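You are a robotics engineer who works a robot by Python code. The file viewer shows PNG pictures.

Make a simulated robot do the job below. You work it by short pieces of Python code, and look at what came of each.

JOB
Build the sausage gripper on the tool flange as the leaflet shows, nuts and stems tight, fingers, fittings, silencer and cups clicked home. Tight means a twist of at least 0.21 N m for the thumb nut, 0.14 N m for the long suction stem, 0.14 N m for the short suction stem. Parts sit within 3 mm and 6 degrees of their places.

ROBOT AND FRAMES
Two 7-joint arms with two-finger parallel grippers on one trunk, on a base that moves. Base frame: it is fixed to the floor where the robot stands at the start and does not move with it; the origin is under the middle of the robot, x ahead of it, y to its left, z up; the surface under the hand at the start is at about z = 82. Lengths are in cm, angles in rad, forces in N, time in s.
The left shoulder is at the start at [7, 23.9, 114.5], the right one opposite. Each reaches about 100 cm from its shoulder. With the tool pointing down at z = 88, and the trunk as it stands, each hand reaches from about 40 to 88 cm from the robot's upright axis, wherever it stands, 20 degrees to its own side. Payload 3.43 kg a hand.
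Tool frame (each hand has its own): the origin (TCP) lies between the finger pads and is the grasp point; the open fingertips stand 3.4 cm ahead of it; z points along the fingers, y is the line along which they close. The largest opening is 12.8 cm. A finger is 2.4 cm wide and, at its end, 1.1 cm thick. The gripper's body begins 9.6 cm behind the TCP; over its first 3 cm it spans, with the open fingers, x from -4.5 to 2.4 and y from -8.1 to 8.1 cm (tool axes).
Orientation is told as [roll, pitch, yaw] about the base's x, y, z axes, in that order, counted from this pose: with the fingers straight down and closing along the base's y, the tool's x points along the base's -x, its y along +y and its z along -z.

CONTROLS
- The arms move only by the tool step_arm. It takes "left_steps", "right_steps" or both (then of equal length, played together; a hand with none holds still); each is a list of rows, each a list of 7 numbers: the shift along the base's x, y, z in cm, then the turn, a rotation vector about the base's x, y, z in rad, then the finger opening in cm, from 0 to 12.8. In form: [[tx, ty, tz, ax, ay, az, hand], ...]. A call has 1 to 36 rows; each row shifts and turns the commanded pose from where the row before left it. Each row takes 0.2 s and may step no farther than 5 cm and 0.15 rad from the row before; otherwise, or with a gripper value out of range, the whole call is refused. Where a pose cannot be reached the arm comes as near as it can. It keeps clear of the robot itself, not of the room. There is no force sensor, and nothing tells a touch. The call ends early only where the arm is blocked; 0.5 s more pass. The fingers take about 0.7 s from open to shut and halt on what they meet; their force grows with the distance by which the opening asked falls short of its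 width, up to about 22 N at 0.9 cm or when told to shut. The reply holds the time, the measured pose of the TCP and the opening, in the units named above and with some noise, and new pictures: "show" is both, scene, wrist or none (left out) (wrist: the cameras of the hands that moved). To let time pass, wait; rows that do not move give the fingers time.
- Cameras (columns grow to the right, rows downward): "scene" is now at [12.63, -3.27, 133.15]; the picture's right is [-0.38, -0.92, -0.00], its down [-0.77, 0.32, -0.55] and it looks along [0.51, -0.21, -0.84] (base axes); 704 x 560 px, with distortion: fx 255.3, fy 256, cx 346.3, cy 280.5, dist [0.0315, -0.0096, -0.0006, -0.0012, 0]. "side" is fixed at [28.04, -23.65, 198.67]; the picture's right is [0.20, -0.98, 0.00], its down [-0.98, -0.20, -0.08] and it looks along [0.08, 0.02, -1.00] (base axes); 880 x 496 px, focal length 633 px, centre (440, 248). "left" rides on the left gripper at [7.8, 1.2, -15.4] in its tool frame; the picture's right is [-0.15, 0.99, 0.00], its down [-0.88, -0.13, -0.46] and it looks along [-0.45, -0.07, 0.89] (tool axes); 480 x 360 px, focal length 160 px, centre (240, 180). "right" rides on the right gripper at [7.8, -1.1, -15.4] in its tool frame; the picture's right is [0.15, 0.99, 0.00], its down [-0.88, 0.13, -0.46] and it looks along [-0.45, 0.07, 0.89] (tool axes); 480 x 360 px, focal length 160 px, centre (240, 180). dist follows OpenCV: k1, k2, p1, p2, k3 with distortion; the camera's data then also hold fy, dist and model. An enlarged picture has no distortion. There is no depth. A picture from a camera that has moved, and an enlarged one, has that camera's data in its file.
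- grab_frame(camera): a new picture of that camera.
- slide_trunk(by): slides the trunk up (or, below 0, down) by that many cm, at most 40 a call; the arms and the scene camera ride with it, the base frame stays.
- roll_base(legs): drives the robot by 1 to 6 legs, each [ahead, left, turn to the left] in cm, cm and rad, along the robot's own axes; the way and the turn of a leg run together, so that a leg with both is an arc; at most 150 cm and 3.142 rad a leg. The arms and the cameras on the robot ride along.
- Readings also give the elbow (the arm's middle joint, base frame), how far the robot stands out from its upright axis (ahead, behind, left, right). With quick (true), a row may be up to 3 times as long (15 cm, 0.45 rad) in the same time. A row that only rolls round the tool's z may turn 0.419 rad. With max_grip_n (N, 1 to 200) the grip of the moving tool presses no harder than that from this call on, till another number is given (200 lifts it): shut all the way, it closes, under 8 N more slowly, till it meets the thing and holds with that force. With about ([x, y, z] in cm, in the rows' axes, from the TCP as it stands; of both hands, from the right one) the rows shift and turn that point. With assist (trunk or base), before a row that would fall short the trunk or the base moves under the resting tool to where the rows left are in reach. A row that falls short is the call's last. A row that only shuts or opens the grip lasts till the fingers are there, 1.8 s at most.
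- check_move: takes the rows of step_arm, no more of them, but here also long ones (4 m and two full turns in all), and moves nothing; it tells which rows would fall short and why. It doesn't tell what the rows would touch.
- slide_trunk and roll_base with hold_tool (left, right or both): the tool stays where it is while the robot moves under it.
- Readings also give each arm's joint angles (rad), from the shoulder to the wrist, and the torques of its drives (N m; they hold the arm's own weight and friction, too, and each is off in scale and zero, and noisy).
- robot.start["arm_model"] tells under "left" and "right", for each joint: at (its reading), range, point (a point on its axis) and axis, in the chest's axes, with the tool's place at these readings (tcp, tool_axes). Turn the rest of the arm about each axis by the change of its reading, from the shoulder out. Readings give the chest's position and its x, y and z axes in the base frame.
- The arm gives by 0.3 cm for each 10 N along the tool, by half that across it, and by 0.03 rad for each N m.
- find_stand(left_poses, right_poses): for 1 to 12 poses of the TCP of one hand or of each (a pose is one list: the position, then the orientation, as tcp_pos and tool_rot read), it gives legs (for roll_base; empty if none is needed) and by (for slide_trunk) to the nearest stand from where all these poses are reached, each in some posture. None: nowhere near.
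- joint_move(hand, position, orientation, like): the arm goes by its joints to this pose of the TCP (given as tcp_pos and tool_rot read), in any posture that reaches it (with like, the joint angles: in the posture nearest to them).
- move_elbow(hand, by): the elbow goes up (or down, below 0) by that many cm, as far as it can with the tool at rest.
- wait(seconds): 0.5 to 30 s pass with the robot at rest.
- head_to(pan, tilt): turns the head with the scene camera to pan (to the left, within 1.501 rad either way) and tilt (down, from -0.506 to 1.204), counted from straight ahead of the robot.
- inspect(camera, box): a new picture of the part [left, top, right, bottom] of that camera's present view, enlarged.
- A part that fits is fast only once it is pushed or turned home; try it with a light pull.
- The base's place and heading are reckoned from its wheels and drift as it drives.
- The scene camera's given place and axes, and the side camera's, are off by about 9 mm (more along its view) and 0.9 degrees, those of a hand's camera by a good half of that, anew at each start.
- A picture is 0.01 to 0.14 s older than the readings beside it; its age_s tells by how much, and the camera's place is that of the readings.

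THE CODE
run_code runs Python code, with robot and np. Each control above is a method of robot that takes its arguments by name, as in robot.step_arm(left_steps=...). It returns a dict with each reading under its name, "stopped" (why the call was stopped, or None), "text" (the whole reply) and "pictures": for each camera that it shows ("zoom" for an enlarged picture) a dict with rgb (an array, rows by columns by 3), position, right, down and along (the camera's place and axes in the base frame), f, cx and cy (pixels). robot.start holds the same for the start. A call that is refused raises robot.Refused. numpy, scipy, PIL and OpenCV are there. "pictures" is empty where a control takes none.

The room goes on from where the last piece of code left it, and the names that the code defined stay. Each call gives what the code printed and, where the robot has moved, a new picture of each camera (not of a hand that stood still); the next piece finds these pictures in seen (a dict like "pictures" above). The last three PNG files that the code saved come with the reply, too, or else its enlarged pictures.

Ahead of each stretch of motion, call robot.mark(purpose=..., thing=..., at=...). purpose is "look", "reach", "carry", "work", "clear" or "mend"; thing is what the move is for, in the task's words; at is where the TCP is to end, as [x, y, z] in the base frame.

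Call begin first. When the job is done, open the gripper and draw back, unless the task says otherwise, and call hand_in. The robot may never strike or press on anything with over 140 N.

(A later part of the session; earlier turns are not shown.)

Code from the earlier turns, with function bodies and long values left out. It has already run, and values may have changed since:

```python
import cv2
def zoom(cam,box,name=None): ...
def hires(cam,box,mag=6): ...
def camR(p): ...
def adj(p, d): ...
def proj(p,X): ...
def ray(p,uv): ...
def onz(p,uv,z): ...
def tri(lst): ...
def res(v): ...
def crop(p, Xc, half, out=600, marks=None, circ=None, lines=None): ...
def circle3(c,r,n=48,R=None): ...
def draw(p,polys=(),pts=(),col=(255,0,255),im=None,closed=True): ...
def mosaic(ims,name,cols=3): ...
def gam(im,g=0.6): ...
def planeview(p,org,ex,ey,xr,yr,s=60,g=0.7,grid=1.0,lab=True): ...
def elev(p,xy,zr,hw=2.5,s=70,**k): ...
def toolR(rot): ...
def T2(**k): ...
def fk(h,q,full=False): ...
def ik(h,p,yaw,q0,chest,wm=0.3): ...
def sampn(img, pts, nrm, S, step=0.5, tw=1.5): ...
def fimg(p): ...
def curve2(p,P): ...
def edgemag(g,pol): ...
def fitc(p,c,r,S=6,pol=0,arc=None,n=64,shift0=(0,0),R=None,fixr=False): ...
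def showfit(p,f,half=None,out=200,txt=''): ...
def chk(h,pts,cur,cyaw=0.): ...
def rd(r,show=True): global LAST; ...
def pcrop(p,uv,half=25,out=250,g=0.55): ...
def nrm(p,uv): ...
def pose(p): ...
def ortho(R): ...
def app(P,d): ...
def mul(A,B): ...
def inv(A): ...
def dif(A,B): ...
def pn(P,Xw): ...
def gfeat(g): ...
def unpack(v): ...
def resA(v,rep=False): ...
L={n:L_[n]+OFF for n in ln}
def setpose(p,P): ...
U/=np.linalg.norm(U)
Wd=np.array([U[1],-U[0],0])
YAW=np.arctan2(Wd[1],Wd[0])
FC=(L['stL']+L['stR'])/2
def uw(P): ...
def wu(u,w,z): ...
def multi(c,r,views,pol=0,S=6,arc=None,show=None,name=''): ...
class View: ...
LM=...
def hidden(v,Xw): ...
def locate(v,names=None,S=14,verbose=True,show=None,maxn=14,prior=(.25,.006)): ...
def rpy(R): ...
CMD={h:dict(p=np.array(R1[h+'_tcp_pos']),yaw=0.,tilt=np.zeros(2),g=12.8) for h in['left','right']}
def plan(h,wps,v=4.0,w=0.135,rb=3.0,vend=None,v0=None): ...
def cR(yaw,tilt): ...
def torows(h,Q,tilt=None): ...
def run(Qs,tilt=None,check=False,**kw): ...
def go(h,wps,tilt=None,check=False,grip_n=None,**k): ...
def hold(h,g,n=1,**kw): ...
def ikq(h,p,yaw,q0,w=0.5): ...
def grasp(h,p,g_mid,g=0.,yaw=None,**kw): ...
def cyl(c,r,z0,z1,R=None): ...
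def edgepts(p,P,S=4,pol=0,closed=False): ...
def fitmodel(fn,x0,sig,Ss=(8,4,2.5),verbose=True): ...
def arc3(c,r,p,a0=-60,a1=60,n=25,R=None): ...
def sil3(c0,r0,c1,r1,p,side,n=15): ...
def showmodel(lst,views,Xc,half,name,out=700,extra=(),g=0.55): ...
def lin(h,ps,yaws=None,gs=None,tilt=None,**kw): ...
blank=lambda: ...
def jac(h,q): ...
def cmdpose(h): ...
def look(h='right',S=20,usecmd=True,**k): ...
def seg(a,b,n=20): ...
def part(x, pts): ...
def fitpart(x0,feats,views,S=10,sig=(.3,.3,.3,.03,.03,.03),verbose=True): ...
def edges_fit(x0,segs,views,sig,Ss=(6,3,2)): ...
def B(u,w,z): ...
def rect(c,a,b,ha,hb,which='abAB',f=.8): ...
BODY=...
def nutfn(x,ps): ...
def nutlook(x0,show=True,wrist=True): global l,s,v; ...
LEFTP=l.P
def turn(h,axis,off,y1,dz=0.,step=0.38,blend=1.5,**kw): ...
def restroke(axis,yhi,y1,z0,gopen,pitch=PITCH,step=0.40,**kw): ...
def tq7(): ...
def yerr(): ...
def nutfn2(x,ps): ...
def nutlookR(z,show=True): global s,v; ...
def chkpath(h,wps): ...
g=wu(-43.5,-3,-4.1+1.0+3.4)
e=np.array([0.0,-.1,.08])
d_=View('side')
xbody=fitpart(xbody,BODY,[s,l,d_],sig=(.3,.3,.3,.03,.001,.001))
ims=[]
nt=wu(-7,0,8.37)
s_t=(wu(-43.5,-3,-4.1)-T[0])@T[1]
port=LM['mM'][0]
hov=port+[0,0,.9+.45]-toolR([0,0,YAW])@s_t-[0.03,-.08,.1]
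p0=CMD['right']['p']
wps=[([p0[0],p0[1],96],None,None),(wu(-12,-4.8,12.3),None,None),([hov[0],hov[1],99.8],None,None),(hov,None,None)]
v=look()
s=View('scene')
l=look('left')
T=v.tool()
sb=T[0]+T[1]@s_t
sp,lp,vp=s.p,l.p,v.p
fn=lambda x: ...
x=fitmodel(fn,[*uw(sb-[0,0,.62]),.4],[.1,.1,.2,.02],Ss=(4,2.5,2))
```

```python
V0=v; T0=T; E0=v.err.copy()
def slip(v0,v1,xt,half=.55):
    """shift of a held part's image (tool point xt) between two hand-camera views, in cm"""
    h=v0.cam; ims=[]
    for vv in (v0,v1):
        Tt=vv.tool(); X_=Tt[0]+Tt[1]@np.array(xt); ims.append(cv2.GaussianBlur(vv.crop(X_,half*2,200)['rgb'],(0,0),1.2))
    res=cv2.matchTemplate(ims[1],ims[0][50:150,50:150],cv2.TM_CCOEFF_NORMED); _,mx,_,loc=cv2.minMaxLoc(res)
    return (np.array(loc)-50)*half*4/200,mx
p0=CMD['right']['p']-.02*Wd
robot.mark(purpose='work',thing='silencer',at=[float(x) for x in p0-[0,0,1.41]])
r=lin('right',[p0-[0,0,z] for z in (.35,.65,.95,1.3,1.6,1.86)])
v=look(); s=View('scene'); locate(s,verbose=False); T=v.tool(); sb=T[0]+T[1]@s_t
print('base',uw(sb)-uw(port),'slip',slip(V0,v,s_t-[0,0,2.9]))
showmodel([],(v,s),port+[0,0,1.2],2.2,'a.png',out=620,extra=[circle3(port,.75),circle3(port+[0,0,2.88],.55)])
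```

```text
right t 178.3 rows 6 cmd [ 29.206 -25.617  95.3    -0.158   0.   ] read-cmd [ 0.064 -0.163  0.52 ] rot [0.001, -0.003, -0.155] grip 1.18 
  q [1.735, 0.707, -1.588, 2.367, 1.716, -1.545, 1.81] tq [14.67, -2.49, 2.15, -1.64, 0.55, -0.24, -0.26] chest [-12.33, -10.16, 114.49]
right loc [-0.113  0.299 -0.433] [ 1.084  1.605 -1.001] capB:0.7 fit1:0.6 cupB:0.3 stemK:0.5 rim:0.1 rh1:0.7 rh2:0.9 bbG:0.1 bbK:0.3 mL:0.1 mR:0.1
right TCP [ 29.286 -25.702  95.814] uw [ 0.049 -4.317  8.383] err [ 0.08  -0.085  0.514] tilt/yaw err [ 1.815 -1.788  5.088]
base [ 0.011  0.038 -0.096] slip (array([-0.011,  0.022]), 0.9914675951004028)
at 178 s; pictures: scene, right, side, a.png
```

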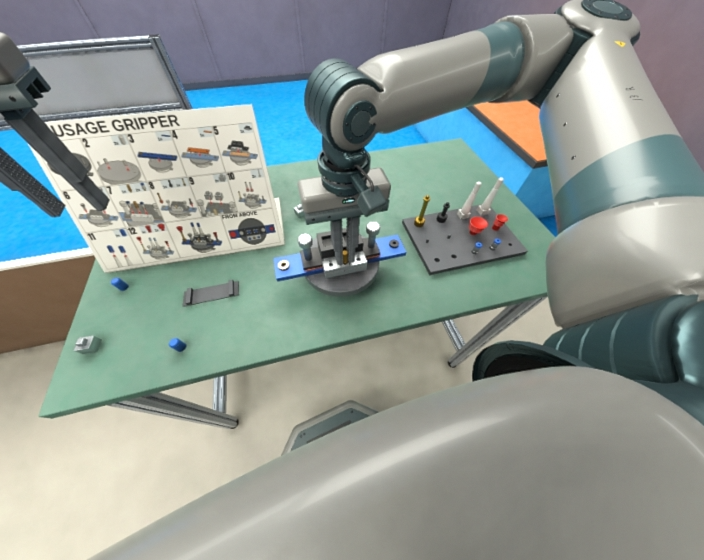

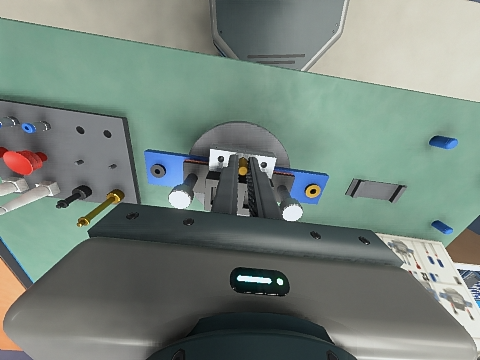

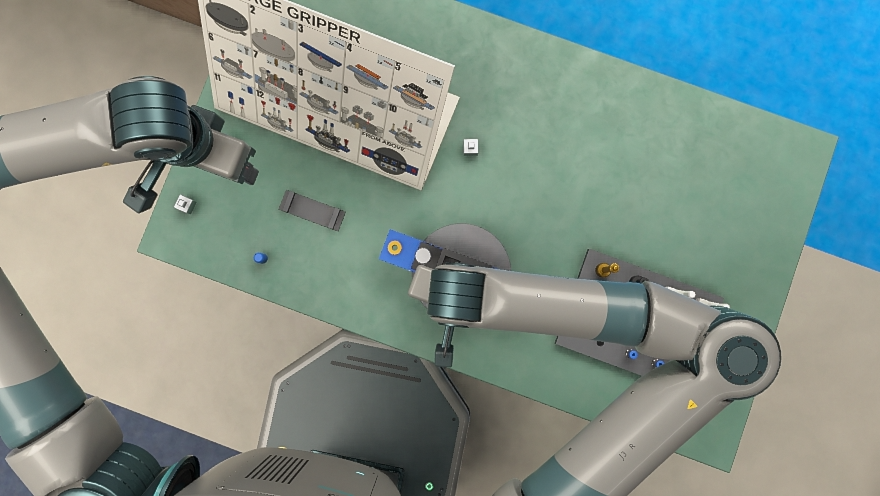

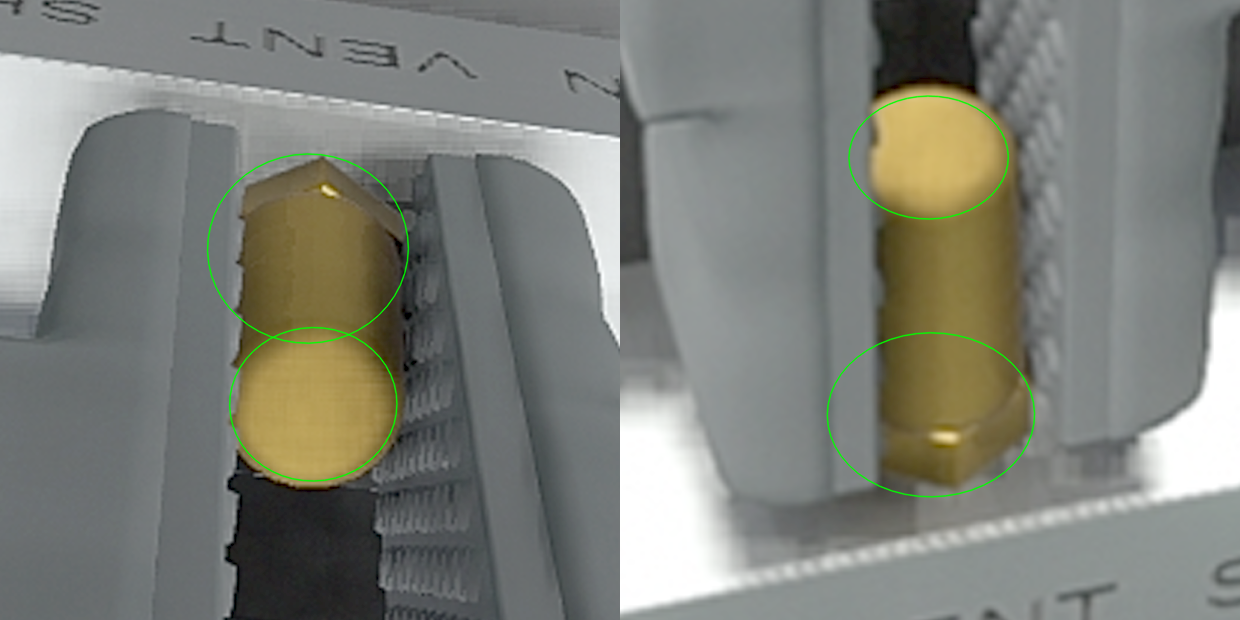

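```python
def moved(s0,s1,X_,half=.5):
    ims=[cv2.GaussianBlur(vv.crop(X_,half*2,200)['rgb'],(0,0),1.2) for vv in (s0,s1)]
    res=cv2.matchTemplate(ims[1],ims[0][50:150,50:150],cv2.TM_CCOEFF_NORMED); _,mx,_,loc=cv2.minMaxLoc(res)
    return (np.array(loc)-50)*half*4/200,round(mx,3)
V1_=v; S1=s; T1=T; p1=CMD['right']['p']
r=lin('right',[p1+[0,0,z] for z in (.35,.68)])
v=look(); s=View('scene'); locate(s,verbose=False); T=v.tool()
print('TCP rose',T[0]-T1[0],'slip',slip(V1_,v,s_t-[0,0,2.9]),'part moved in head view',moved(S1,s,port+[0,0,2.9],.6),moved(S1,s,port-0.6*Wd+[0,0,.3],.35))
showmodel([],(v,s),port+[0,0,1.2],2.2,'a.png',out=620,extra=[circle3(port,.75),circle3(port+[0,0,2.88],.55)])
```

```text
right t 179.0 rows 2 cmd [ 29.206 -25.617  95.98   -0.158   0.   ] read-cmd [ 0.074 -0.163 -0.16 ] rot [0.001, -0.001, -0.155] grip 1.18 
  q [1.737, 0.707, -1.587, 2.367, 1.719, -1.545, 1.81] tq [20.0, -1.21, 5.82, -2.11, 0.43, -0.6, -0.19] chest [-12.36, -10.27, 114.3]
right loc [-0.111  0.014  0.181] [ 1.868  1.571 -1.386] fit1:0.5 cupB:0.4 stemK:0.4 rim:0.2 rh1:0.7 rh2:0.9 bbG:0.1 bbK:0.2 mL:0.1 mR:0.1
right TCP [ 29.299 -25.703  95.812] uw [ 0.051 -4.305  8.381] err [ 0.093 -0.086 -0.168] tilt/yaw err [1.508 0.961 5.414]
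TCP rose [ 0.013 -0.001 -0.002] slip (array([0., 0.]), 0.9990367889404297) part moved in head view (array([0., 0.]), 0.998) (array([ 0.   , -0.007]), 0.988)
at 179 s; pictures: scene, side, a.png
```

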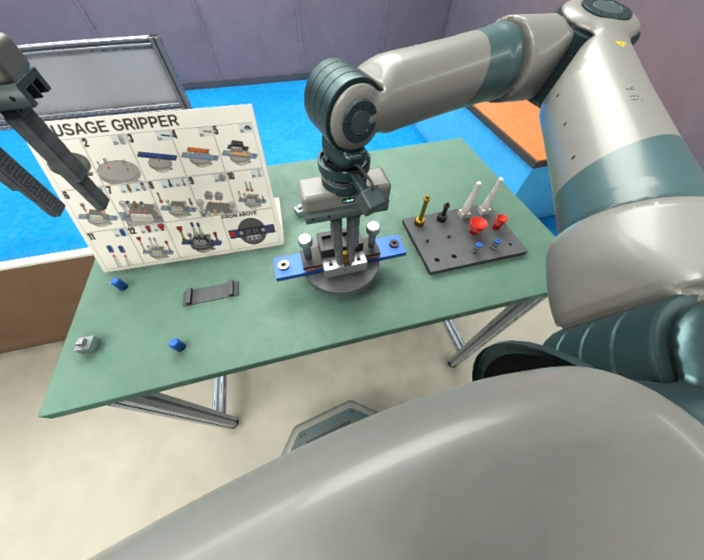

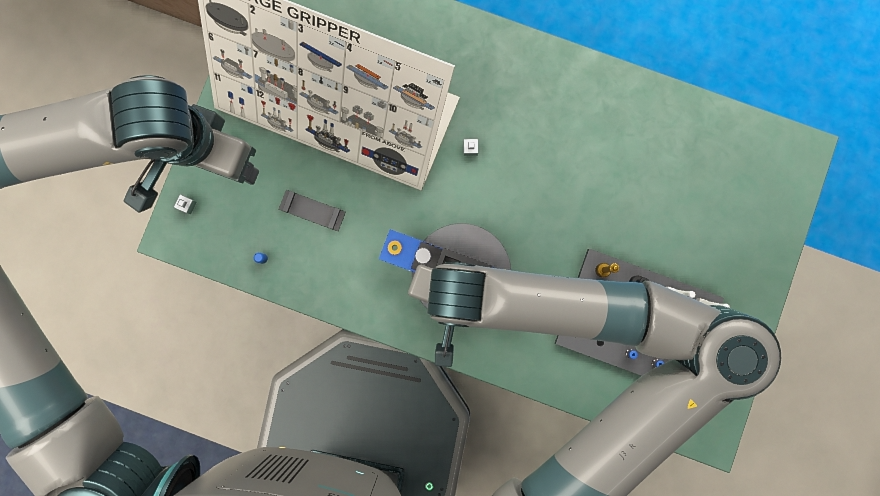

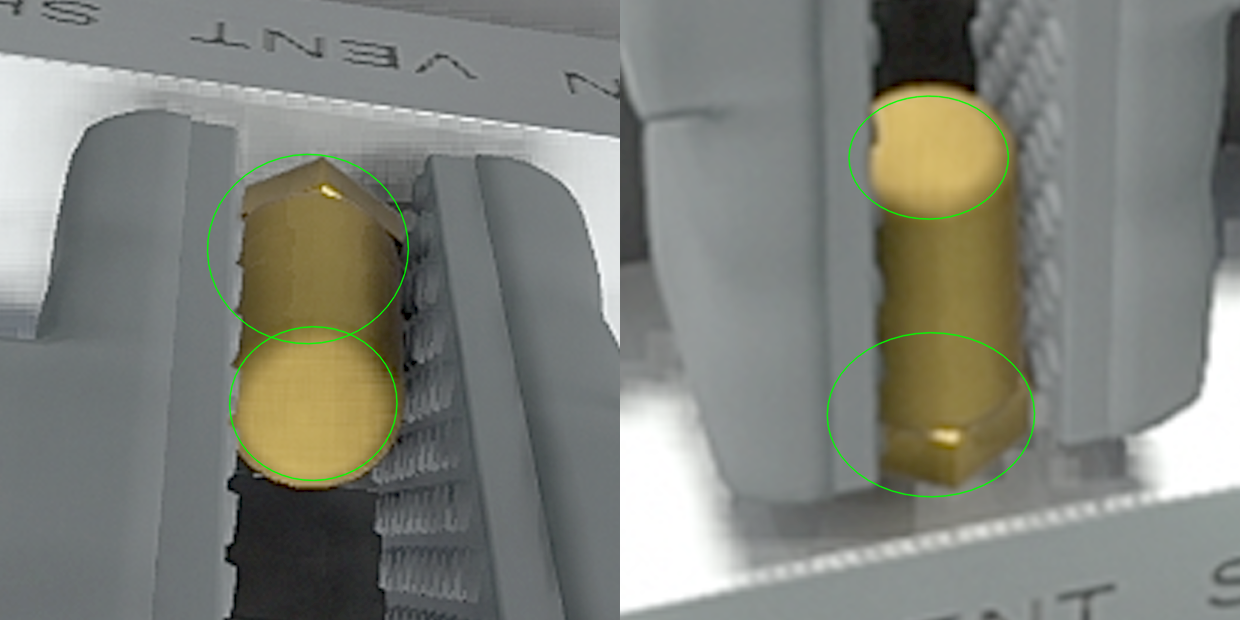

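```python
r=lin('right',[p1+[0,0,.85]])
v=look(); s=View('scene'); locate(s,verbose=False); T=v.tool()
print('TCP rose',T[0]-T1[0],'slip',slip(V1_,v,s_t-[0,0,2.9]),'part moved in head view',moved(S1,s,port+[0,0,2.9],.6),moved(S1,s,port-0.6*Wd+[0,0,.3],.35)); blank()
```

```text
right t 179.4 rows 1 cmd [ 29.206 -25.617  96.15   -0.158   0.   ] read-cmd [ 0.084 -0.163 -0.33 ] rot [-0.001, -0.001, -0.154] grip 1.18 
  q [1.737, 0.705, -1.587, 2.367, 1.719, -1.546, 1.81] tq [22.05, -2.1, 7.9, -2.93, 0.26, -0.27, -0.21] chest [-12.33, -10.3, 114.31]
right loc [-0.123 -0.054  0.33 ] [2.261 2.387 0.208] capB:0.5 fit1:0.7 cupB:0.4 stemK:0.5 rh1:0.6 rh2:0.8 bbG:0.1 bbK:0.3 mL:0.1 mR:0.1
right TCP [ 29.3   -25.701  95.815] uw [ 0.053 -4.304  8.385] err [ 0.094 -0.083 -0.335] tilt/yaw err [0.89  1.549 5.357]
TCP rose [0.014 0.002 0.001] slip (array([0., 0.]), 0.9990777373313904) part moved in head view (array([ 0.   , -0.012]), 0.998) (array([-0.007, -0.007]), 0.979)
at 179 s; pictures: scene, side
```

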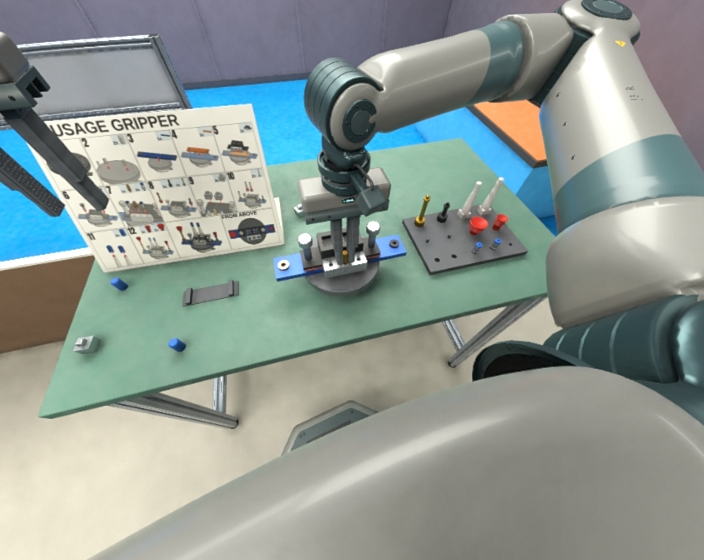

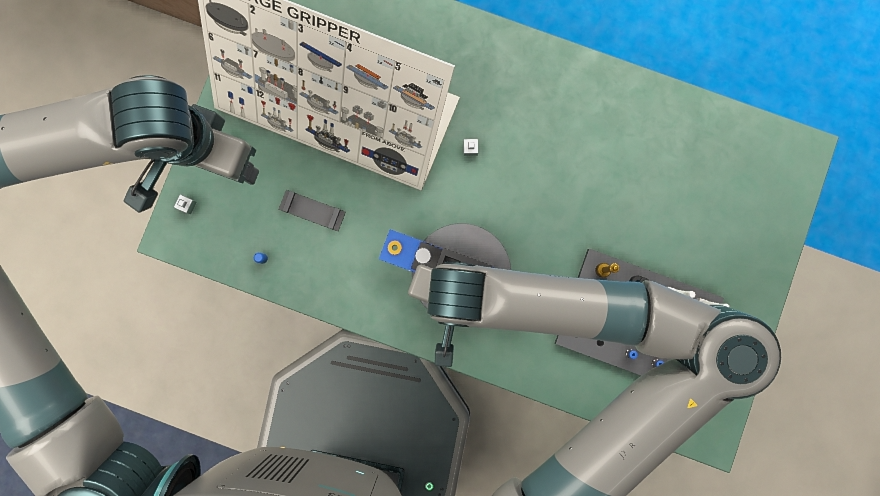

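```python
p0=CMD['right']['p']
robot.mark(purpose='clear',thing='silencer',at=[float(x) for x in p0+[0,0,3]])
r=hold('right',2.3)
LM.pop('mM')
g=wu(-38.5,-3,-4.1+0.9+3.4); e=np.array([0.04,-.03,-.1])
robot.mark(purpose='reach',thing='fitting 1',at=[float(x) for x in g])
wps=[([p0[0],p0[1],100.3],None,None),(wu(-10,-4.5,12.5),None,2.8),(np.r_[g[:2]-e[:2],94.5],None,2.8),(g-e,None,None)]
r=go('right',wps,rb=[1.6,3,3.5],vend=0.5)
v=look(); print('to goal',g-v.tool()[0])
s=View('scene'); locate(s,verbose=False); l=look('left'); d_=View('side')
ims=[]; nt=port+[0,0,2.9]
for x_ in (s,l,d_): x_.around(nt,1.5)
c,r_=multi(nt,.55,[s.p,l.p,d_.p],S=4,show=ims,name='sil')
mosaic(showmodel([],(v,),wu(-38.5,-3,-3),3,None,out=500)+showmodel([],(s,l),port+[0,0,1],2.5,None,out=500),'a.png')
```

```text
right t 180.1 rows 1 cmd [ 29.206 -25.617  96.15   -0.158   2.3  ] read-cmd [ 0.084 -0.103  0.03 ] rot [-0.001, -0.001, -0.154] grip 2.3 
  q [1.74, 0.705, -1.583, 2.363, 1.728, -1.548, 1.806] tq [18.89, -1.53, 5.41, -2.15, 0.16, -0.19, -0.25] chest [-12.37, -10.3, 114.33]
right t 184.1 rows 16 cmd [ 24.464 -63.946  87.731  -0.158   2.8  ] read-cmd [-0.134 -0.094  0.179] rot [-0.001, -0.003, -0.154] grip 2.77 
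  q [1.539, 1.676, -1.613, 2.175, 1.529, -1.504, 0.653] tq [6.24, -0.9, 6.39, -0.8, 0.03, -0.1, -0.19] chest [-12.38, -10.34, 113.88]
right loc [-0.122 -0.077 -0.143] [2.284 1.793 1.352] fit1:0.4 fit2:0.0 rh1:0.3 rh2:0.2 bbK:0.1
right TCP [ 24.322 -64.032  87.807] uw [-38.584  -3.171   0.376] err [-0.142 -0.086  0.076] tilt/yaw err [ 0.876 -0.435  4.068]
to goal [ 0.182  0.056 -0.176]
left loc [ 0.164  0.172 -0.08 ] [ 3.384  0.095 -0.45 ] capA:0.6 capB:0.5 stemK:0.0 rh1:0.0 rh2:0.1 bbG:0.1 mL:0.2 nutR:0.4
left TCP [ 40.889   9.189 111.142] uw [36.334  1.634 23.711] err [-0.111  0.189  0.142] tilt/yaw err [4.361 0.366 0.921]
sil [ 29.257 -25.638  94.594] r 0.564 [[-1.7, 0.2], [-0.6, -0.6], [1.9, 0.2]] [ 0.108 -4.356  7.163]
at 184 s; pictures: scene, right, side, a.png
```

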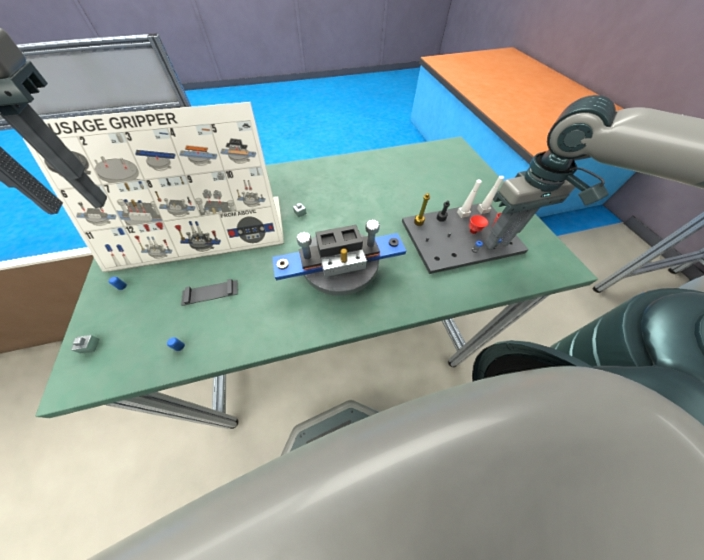

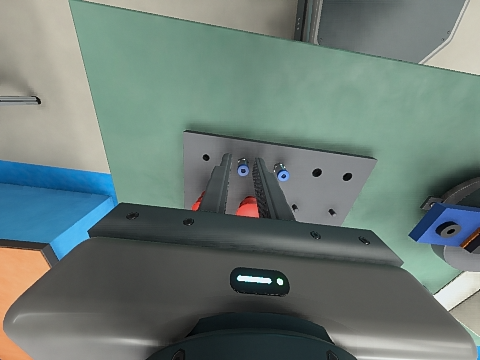

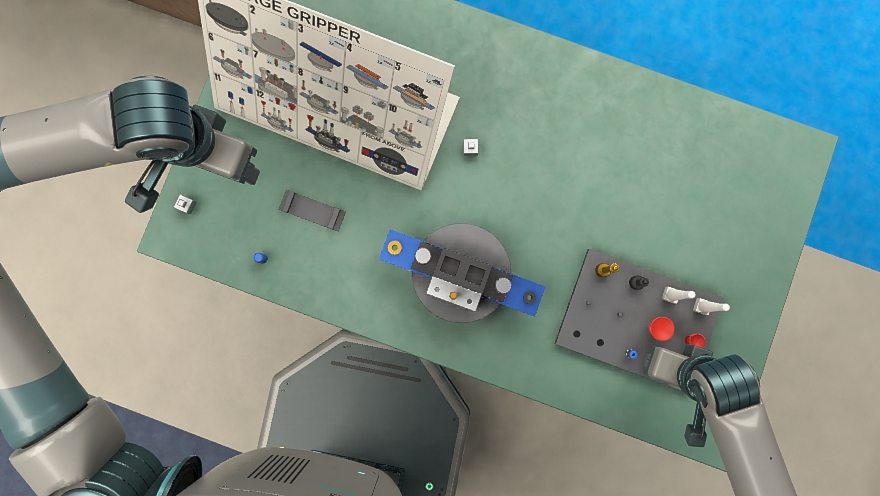

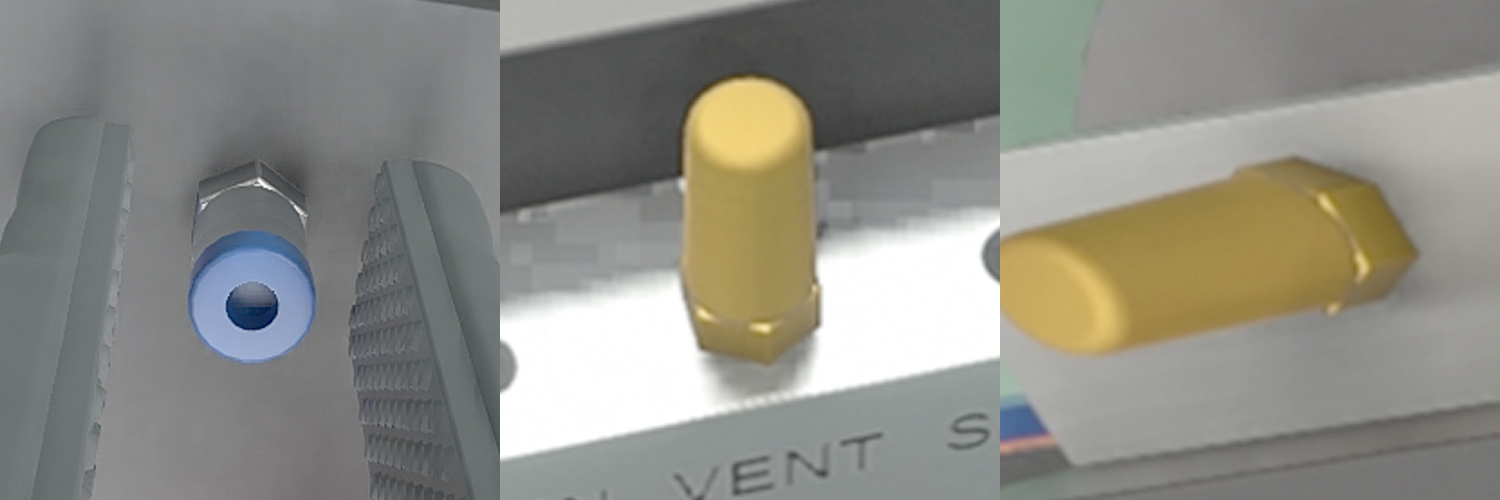

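```python
r=grasp('right',CMD['right']['p']+0.07*U+0.12*Wd-[0,0,.1],2.1)
def fit_in_tool(v,top):
    T=v.tool(); v.around(top,1.2); f=fitc(v.p,top,.285,S=12,pol=1); c=onz(v.p,f['uv'],top[2])[0]; print('top',uw(c),f['r'],f['q']); return (c-T[0])@T[1]
v=look(); ft=fit_in_tool(v,L['fit2']); print(ft); f_t=ft+[0,0,2.78]
LM.pop('fit2')
port=LM['mL'][0]
def carry_fitting(name,port,f_t,zc):
    global v,s,l,T,V0,sb
    hov=port+[0,0,.8+.45]-toolR([0,0,YAW])@f_t-[0.07,-.06,.15]
    robot.mark(purpose='carry',thing=name,at=[float(x) for x in hov-[0,0,1.2]])
    p0=CMD['right']['p']
    wps=[([p0[0],p0[1],96],None,None),(wu(-12,-4.8,zc),None,None),([hov[0],hov[1],FC[2]+zc],None,None),(hov,None,None)]
    r=go('right',wps,rb=[4,3,1.0],v0=0.7,vend=0.5)
    v=look(); s=View('scene'); locate(s,verbose=False); l=View('left'); l.P=LEFTP; locate(l,verbose=False); T=v.tool(); V0=v
    sb=T[0]+T[1]@f_t; print('base off port',uw(sb)-uw(port))
    top=sb+[0,0,2.78]; v.around(top,1.2); s.around(top,1.2)
    c,r_=multi(top,.285,[v.p,s.p],pol=1,S=5,name='top'); print('top off',uw(c)-uw(port))
    showmodel([],(v,s,l),port+[0,0,1.0],1.8,'a.png',out=620,extra=[circle3(port,.45),circle3(sb-[0,0,.55],.4),circle3(sb-[0,0,.75],.3)])
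carry_fitting('fitting 1',port,f_t,13.3)
```

```text
right t 184.8 rows 2 cmd [ 24.593 -63.896  87.631  -0.158   0.   ] read-cmd [-0.203 -0.164  0.249] rot [0.001, -0.001, -0.154] grip 1.32 
  q [1.538, 1.67, -1.611, 2.171, 1.531, -1.504, 0.654] tq [6.37, -0.28, 6.47, -1.71, -0.12, -0.04, -0.27] chest [-12.39, -10.32, 113.88]
right loc [-0.008 -0.023 -0.297] [ 1.937 -2.803  0.644] fit1:0.2 fit2:3.0 rh1:0.4 rh2:0.4 bbK:0.2
right TCP [ 24.437 -63.949  87.87 ] uw [-38.484  -3.07    0.439] err [-0.156 -0.053  0.239] tilt/yaw err [-1.453  0.608  2.622]
top [-38.487  -2.932  -1.322] 0.2950406756768582 1.0
[-0.139 -0.     1.761]
right t 189.2 rows 17 cmd [ 29.526 -22.757  97.238  -0.158   0.   ] read-cmd [-0.186  0.047 -0.048] rot [-0.001, -0.001, -0.154] grip 1.32 
  q [1.756, 0.62, -1.569, 2.33, 1.751, -1.546, 1.859] tq [20.24, -1.5, 5.93, -2.36, 0.21, -0.21, -0.23] chest [-12.26, -10.23, 114.43]
right loc [ 0.062 -0.026 -0.031] [2.394 2.597 0.948] capA:1.1 fit1:0.5 cupB:0.3 stemK:0.6 rim:0.9 rh1:0.7 rh2:0.9 bbG:0.2 bbK:0.3 mR:0.1
right TCP [ 29.482 -22.648  97.236] uw [ 3.096 -4.606  9.806] err [-0.044  0.109 -0.002] tilt/yaw err [1.389 1.75  4.793]
base off port [ 0.156 -0.148  1.098]
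top [ 29.577 -22.671  95.6  ] r 0.286 [[0.0, 0.0], [0.0, 0.0]] [ 3.088 -4.509  8.169]
top off [ 0.142 -0.181  4.003]
at 189 s; pictures: scene, right, side, a.png
```

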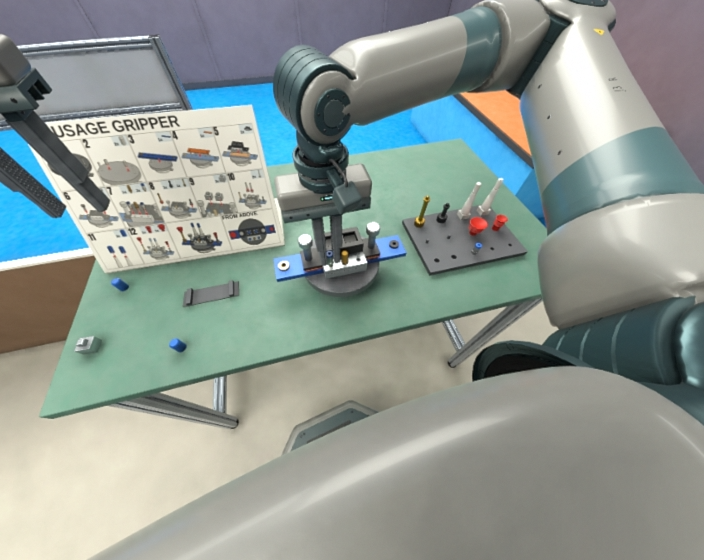

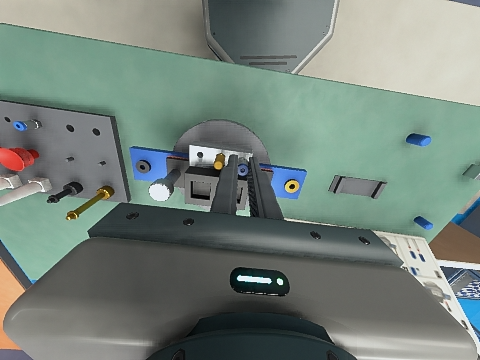

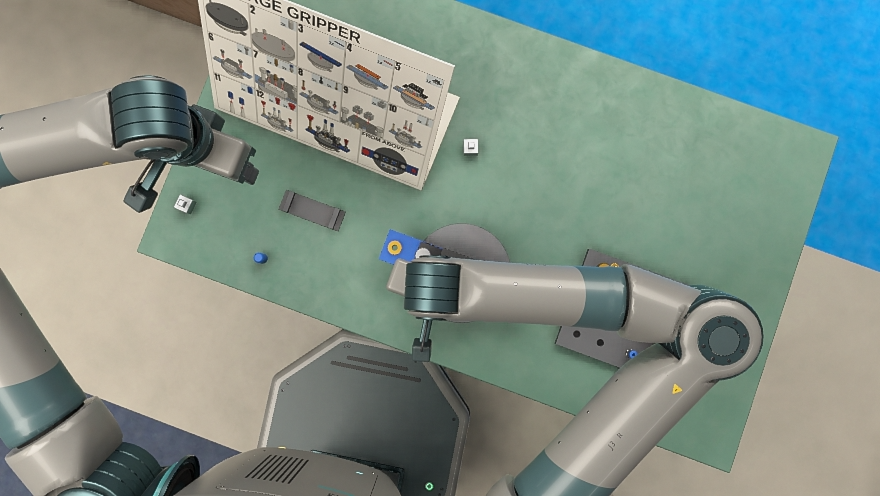

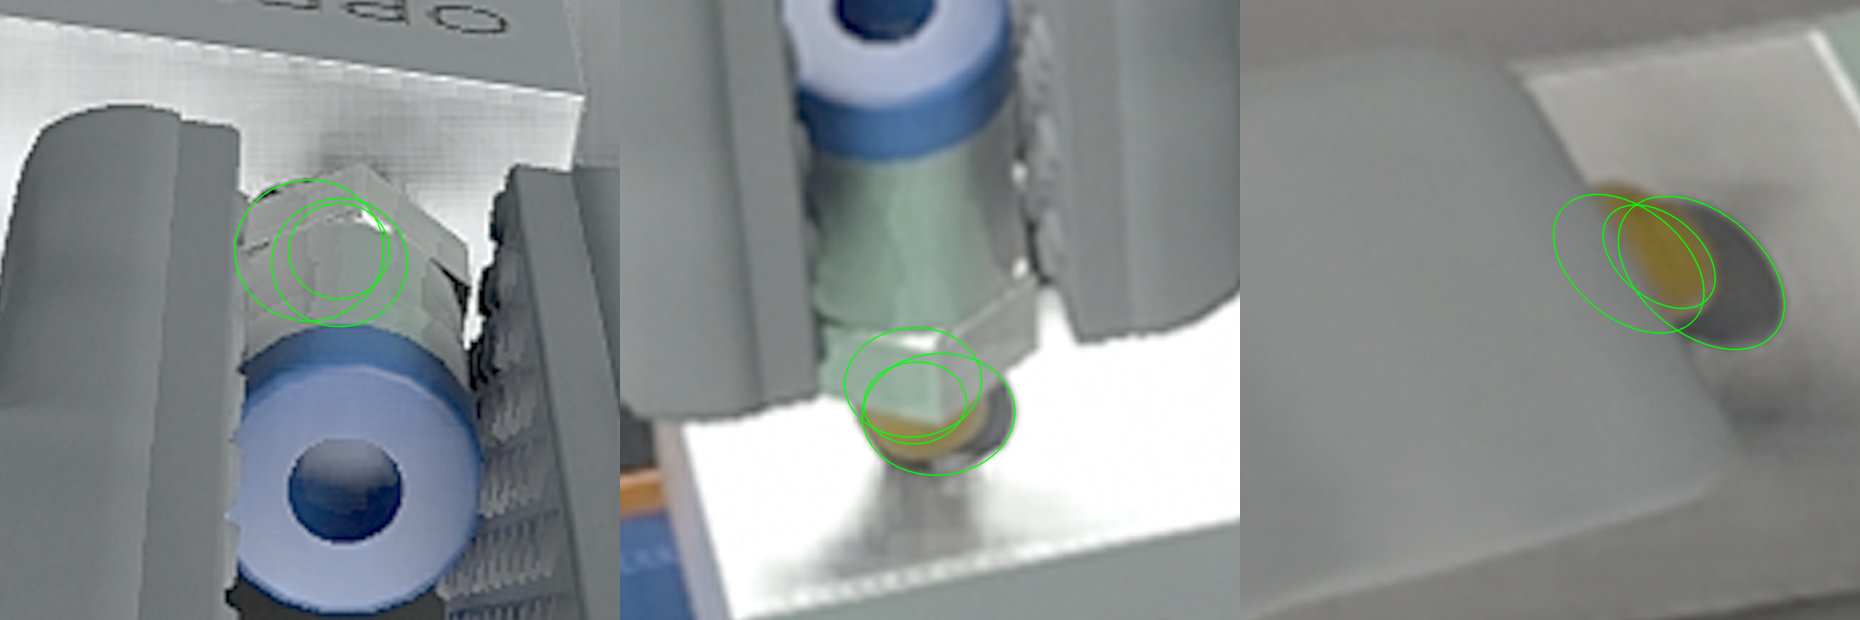

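```python
def goldmask(q):
    im=q['rgb'].astype(float); return (im[...,0]-im[...,2])/(im.sum(2)+30)
def spigot(s,l,guess,r=.35,a=(-55,55),al=(-60,45)):
    ps=[]
    for vv in (s,l):
        q=vv.crop(guess,1.2,int(2.4*vv.f/np.linalg.norm(guess-vv.P[0]))); m=np.clip(goldmask(q)/.2,0,1)
        q['rgb']=np.repeat((m*255).astype(np.uint8)[...,None],3,2); q.pop('_f',None); ps.append(q)
    fn=lambda x:[(ps[0],arc3(wu(*x[:3]),x[3],ps[0],*a)),(ps[1],arc3(wu(*x[:3]),x[3],ps[1],*al))]
    x=fitmodel(fn,[*uw(guess),r],[.2,.2,.2,.02],Ss=(4,2.5,2)); return x,fn
x,fn=spigot(s,l,sb-[0,0,.7]-.08*Wd); print('tip off port',x[:3]-uw(port))
showmodel(fn(x),(s,l),port+[0,0,.6],1.2,'a.png',out=500,extra=[circle3(port,.45)])
```

```text
fit [ 3.08  -4.538  4.499  0.357] +- [0.011 0.01  0.026 0.017] med res [0.21, 0.05]
tip off port [ 0.134 -0.21   0.333]
at 189 s; pictures: a.png
```

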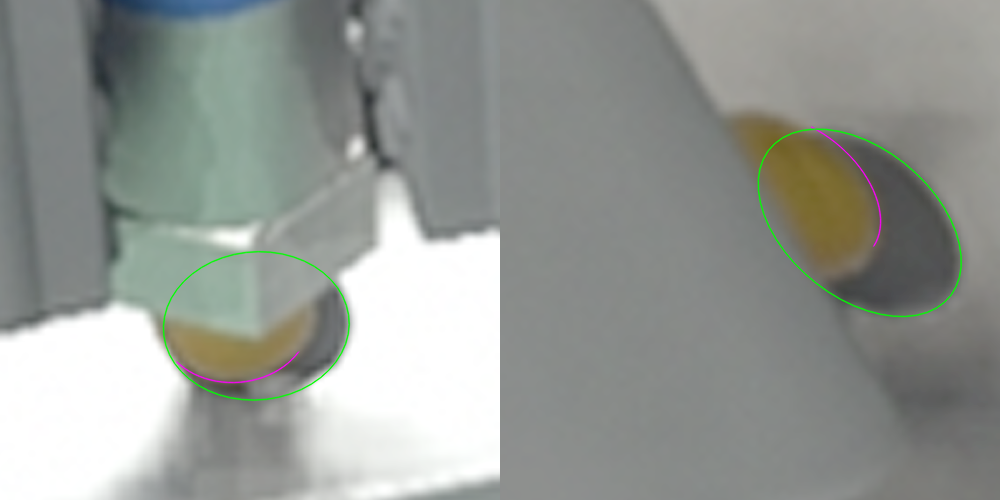

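```python
tip_t=(wu(*x[:3])-T[0])@T[1]; print(tip_t)
def align(h,pt_t,target,dz,tol=.07,maxit=2):
    """shift so that tool point pt_t comes over target; returns the offset left"""
    global v,T
    for it in range(maxit):
        d=target-(T[0]+T[1]@pt_t); d[2]=0
        if np.linalg.norm(d)<tol: break
        lin(h,[CMD[h]['p']+d*(1 if it==0 else .85)-[0,0,dz if it==0 else dz*.4]]); v=look(h,verbose=False); T=v.tool()
        print('   off',uw(T[0]+T[1]@pt_t)-uw(target))
    d=target-(T[0]+T[1]@pt_t); return d
d=align('right',tip_t,port,.12,tol=.08)
def press_pull(name,h,d,seat_t,seat,top_t,over=.42,pull=.8):
    global v,s,T
    V0=v; gap=(T[0]+T[1]@seat_t-seat)[2]; p0=CMD[h]['p']+d*[.6,.6,0]; e0=v.err[2]
    robot.mark(purpose='work',thing=name,at=[float(a) for a in p0-[0,0,gap]])
    zs=list(np.arange(.25,gap+over-.1,.3))+[gap+over]
    r=lin(h,[p0-[0,0,z] for z in zs])
    v=look(h,usecmd=False,verbose=False); T=v.tool(); off=uw(T[0]+T[1]@seat_t)-uw(seat); sl=slip(V0,v,top_t)
    print('PRESSED: seat off',off,'push %.2f cm'%(v.err[2]-e0),'slip',sl)
    s=View('scene'); locate(s,verbose=False)
    if off[2]>.1 or np.abs(sl[0]).max()>.1: print('not home'); return False
    V1_,S1,T1=v,s,T; p1=CMD[h]['p']; top=T[0]+T[1]@top_t; S1.around(top,1.3); up=v.err[2]-e0+pull-.42
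    r=lin(h,[p1+[0,0,z] for z in (up*.55,up)])
    v=look(h,usecmd=False,verbose=False); s=View('scene'); locate(s,verbose=False); T=v.tool()
    print('PULLED: TCP rose',T[0]-T1[0],'slip',slip(V1_,v,top_t),'part moved in head view',moved(S1,s,top,.6))
    return True
if np.linalg.norm(d[:2])<.1:
    ok=press_pull('fitting 1','right',d,tip_t-[0,0,.87],port,tip_t-[0,0,3.67],pull=.86)
showmodel([],(v,s),port+[0,0,1.2],2.2,'a.png',out=560,extra=[circle3(port,.75),circle3(port+[0,0,2.82],.285)])
```

```text
[-0.078 -0.023  5.306]
right t 189.8 rows 1 cmd [ 29.713 -22.923  97.118  -0.158   0.   ] read-cmd [-0.033 -0.007  0.272] rot [-0.001, -0.001, -0.154] grip 1.32 
  q [1.752, 0.628, -1.571, 2.327, 1.747, -1.548, 1.848] tq [19.6, -1.38, 5.48, -2.9, 0.04, -0.24, -0.25] chest [-12.26, -10.25, 114.43]
right TCP [ 29.633 -22.916  97.197] uw [ 2.855 -4.415  9.766] err [-0.08   0.007  0.079] tilt/yaw err [1.926 1.879 5.053]
   off [-0.103 -0.019  0.293]
right t 190.4 rows 1 cmd [ 29.743 -22.839  97.07   -0.158   0.   ] read-cmd [ 0.097 -0.101  0.07 ] rot [-0.001, -0.001, -0.154] grip 1.32 
  q [1.752, 0.627, -1.571, 2.327, 1.745, -1.548, 1.85] tq [19.64, -2.3, 5.6, -2.92, 0.03, -0.1, -0.2] chest [-12.26, -10.24, 114.43]
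right TCP [ 29.674 -22.919  97.122] uw [ 2.859 -4.374  9.691] err [-0.069 -0.08   0.052] tilt/yaw err [1.447 1.249 4.781]
   off [-0.102  0.025  0.218]
at 190 s; pictures: scene, side, a.png
```

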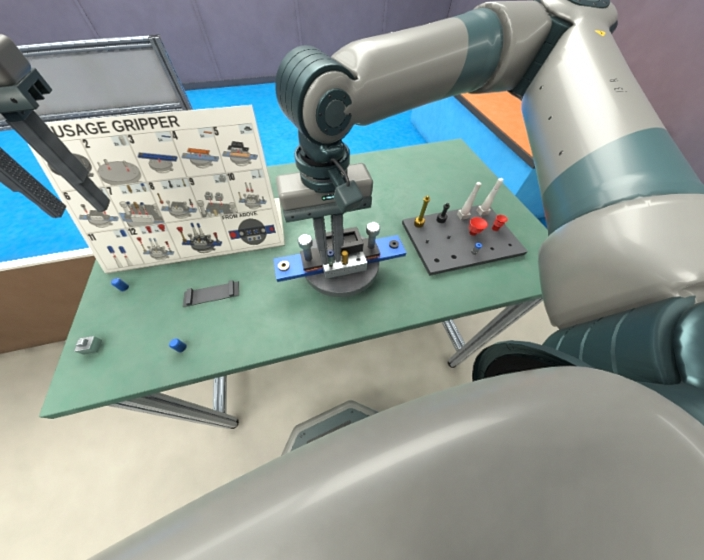

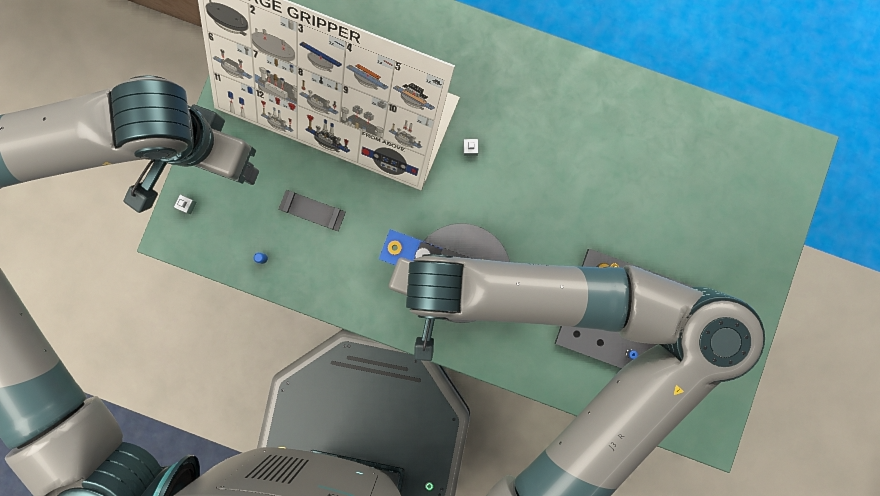

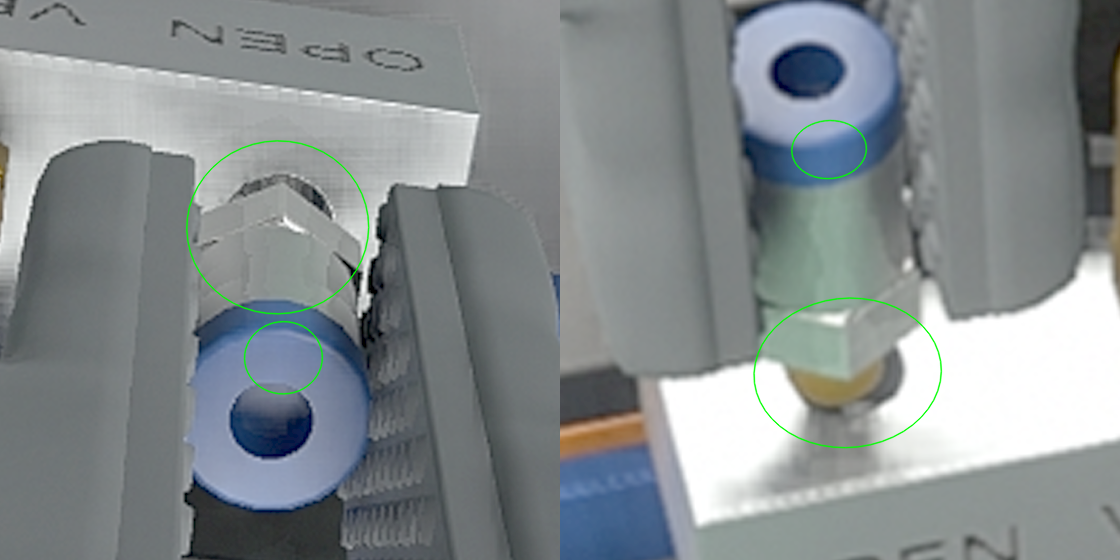

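```python
r=lin('right',[CMD['right']['p']+0.1*U-[0,0,.08]]); v=look(verbose=False); T=v.tool(); d=port-(T[0]+T[1]@tip_t); print('off',-uw(port)+uw(T[0]+T[1]@tip_t))
if np.linalg.norm(d[:2])<.1:
    ok=press_pull('fitting 1','right',d*.5,tip_t-[0,0,.87],port,tip_t-[0,0,3.67],pull=.86)
showmodel([],(v,s),port+[0,0,1.2],2.2,'a.png',out=560,extra=[circle3(port,.75),circle3(port+[0,0,2.82],.285)])
```

```text
right t 190.9 rows 1 cmd [ 29.759 -22.74   96.99   -0.158   0.   ] read-cmd [ 0.031 -0.06   0.05 ] rot [-0.001, -0.001, -0.154] grip 1.32 
  q [1.751, 0.623, -1.573, 2.325, 1.744, -1.546, 1.852] tq [19.54, -2.28, 5.61, -3.03, 0.06, -0.1, -0.21] chest [-12.26, -10.23, 114.43]
right TCP [ 29.719 -22.778  97.026] uw [ 3.005 -4.352  9.596] err [-0.04  -0.037  0.036] tilt/yaw err [1.217 1.852 5.021]
off [0.043 0.044 0.123]
right t 192.2 rows 5 cmd [ 29.744 -22.751  95.577  -0.158   0.   ] read-cmd [-0.194 -0.019  0.603] rot [-0.002, -0.003, -0.154] grip 1.32 
  q [1.731, 0.621, -1.585, 2.328, 1.716, -1.541, 1.855] tq [15.86, -2.92, 2.76, -3.05, -0.79, 0.47, -0.26] chest [-12.43, -10.26, 114.55]
right TCP [ 29.634 -22.811  96.064] uw [ 2.959 -4.43   8.634] err [-0.11  -0.06   0.487] tilt/yaw err [-0.26  -1.069  4.048]
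PRESSED: seat off [-0.011 -0.02   0.031] push 0.45 cm slip (array([0., 0.]), 0.994593620300293)
right t 192.9 rows 2 cmd [ 29.744 -22.751  96.468  -0.158   0.   ] read-cmd [-0.174 -0.019 -0.288] rot [-0.003, 0.004, -0.153] grip 1.32 
  q [1.733, 0.621, -1.583, 2.327, 1.724, -1.543, 1.854] tq [24.33, -1.5, 9.37, -4.49, -1.14, 0.02, -0.19] chest [-12.28, -10.14, 114.45]
right TCP [ 29.654 -22.808  96.067] uw [ 2.965 -4.411  8.636] err [-0.09  -0.057 -0.401] tilt/yaw err [-1.615  5.541  5.043]
PULLED: TCP rose [0.02  0.003 0.002] slip (array([0., 0.]), 0.996872067451477) part moved in head view (array([0., 0.]), 0.997)
at 193 s; pictures: scene, right, side, a.png
```

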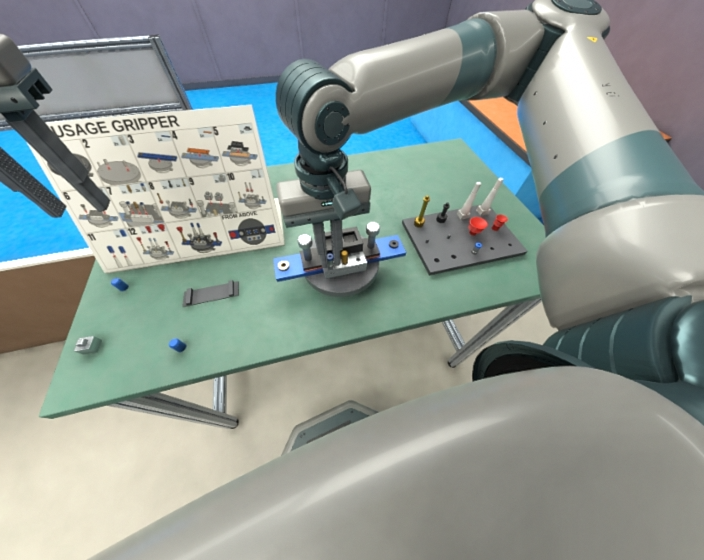

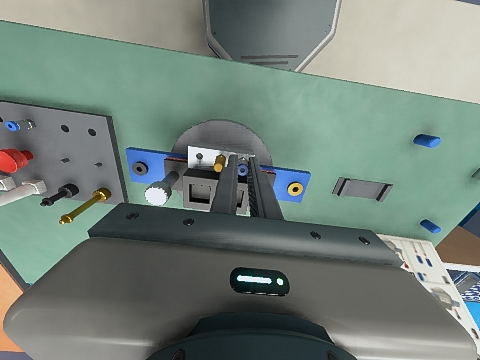

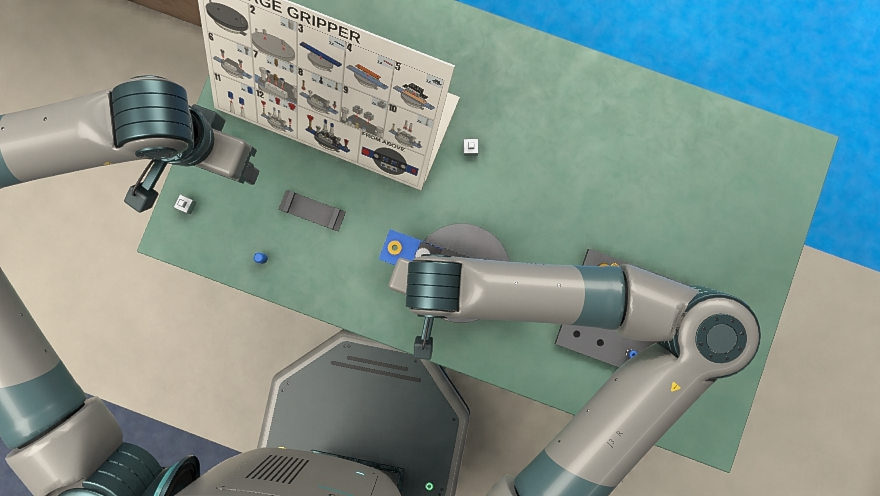

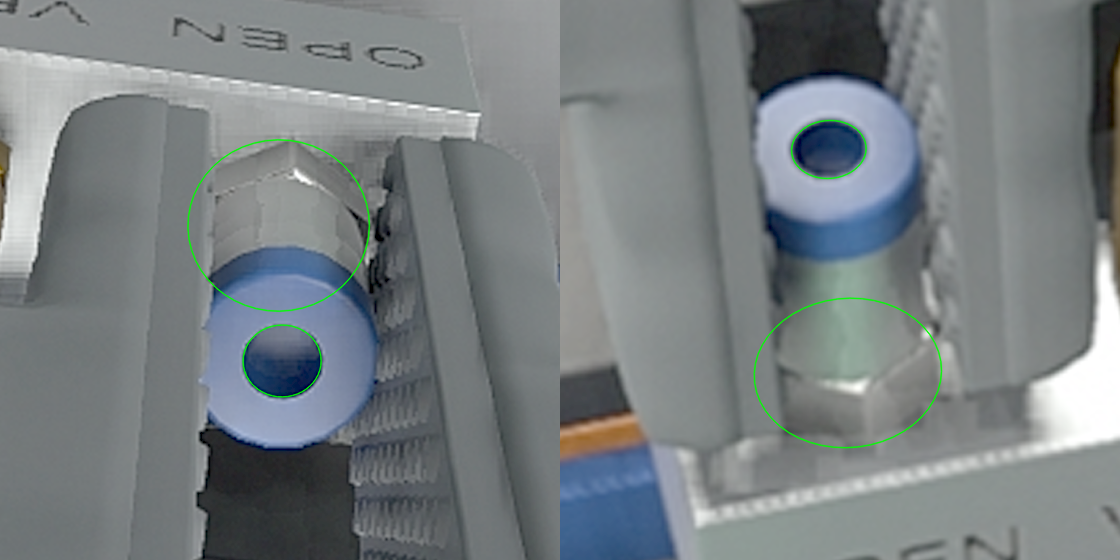

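```python
p0=CMD['right']['p']
robot.mark(purpose='clear',thing='fitting 1',at=[float(x) for x in p0+[0,0,3]])
r=hold('right',1.85)
LM.pop('mL'); LM['fitL']=(port+[0,0,2.82],.285,1,.7)
g=wu(-33.5,-3,-4.1+0.9+3.4); e=np.array([-.06,-.05,.08])
robot.mark(purpose='reach',thing='fitting 2',at=[float(x) for x in g])
wps=[([p0[0],p0[1],101],None,None),(wu(-10,-4.5,12.7),None,2.8),(np.r_[g[:2]-e[:2],94.5],None,2.8),(g-e,None,None)]
r=go('right',wps,rb=[1.8,3,3.5],vend=0.5)
v=look(); print('to goal',g-v.tool()[0])
s=View('scene'); locate(s); l=look('left'); d_=View('side')
for x_ in (s,l,d_): x_.around(LM['fitL'][0],1.2)
c,r_=multi(LM['fitL'][0],.285,[s.p,l.p,d_.p],pol=1,S=4,name='fitL'); LM['fitL']=(c,.285,1,.5)
mosaic(showmodel([],(v,),wu(-33.5,-3,-3),3,None,out=500)+showmodel([],(s,l),port+[0,0,1],3,None,out=500),'a.png')
```

```text
right t 193.5 rows 1 cmd [ 29.744 -22.751  96.468  -0.158   1.85 ] read-cmd [0.116 0.181 0.052] rot [-0.006, -0.003, -0.152] grip 1.9 
  q [1.742, 0.614, -1.578, 2.325, 1.73, -1.548, 1.861] tq [20.41, -1.97, 6.07, -2.43, 0.15, -0.22, -0.2] chest [-12.17, -10.07, 114.49]
right t 197.8 rows 15 cmd [ 25.353 -58.989  87.551  -0.158   2.8  ] read-cmd [ 0.127 -0.131  0.079] rot [0.003, -0.001, -0.151] grip 2.72 
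  q [1.525, 1.587, -1.62, 2.25, 1.511, -1.492, 0.815] tq [8.45, -0.21, 6.37, -0.5, 0.2, -0.29, -0.2] chest [-12.36, -10.36, 114.13]
right loc [-0.007  0.106  0.045] [-0.079 -2.073  1.919] fit1:0.1 rh1:0.2 rh2:0.1 bbK:0.1
right TCP [ 25.5   -59.033  87.559] uw [-33.462  -2.797   0.128] err [ 0.147 -0.044  0.008] tilt/yaw err [ 2.044 -1.215  4.822]
to goal [-0.207 -0.006  0.072]
scene loc [-0.019  0.072  0.004] [ 1.09  -0.051 -0.37 ] capA:0.3 capB:0.7 fit1:0.5 stemK:0.1 rh1:0.3 rh2:0.4 bbG:0.1 bbK:0.2 mR:0.1 nutL:0.4 nutR:0.2 fitL:1.7
left loc [ 0.179  0.128 -0.042] [ 2.555 -0.419 -0.569] capA:1.1 capB:0.9 rh1:0.1 rh2:0.1 bbG:0.2 nutR:0.4 fitL:3.2
left TCP [ 40.883   9.198 111.095] uw [36.342  1.626 23.664] err [-0.117  0.198  0.095] tilt/yaw err [ 3.737 -0.381  0.788]
fitL [ 29.712 -22.831  94.524] r 0.285 [[-0.0, 0.1], [-0.1, 0.0], [-0.0, -0.1]] [ 2.951 -4.35   7.093]
at 198 s; pictures: scene, right, side, a.png
```

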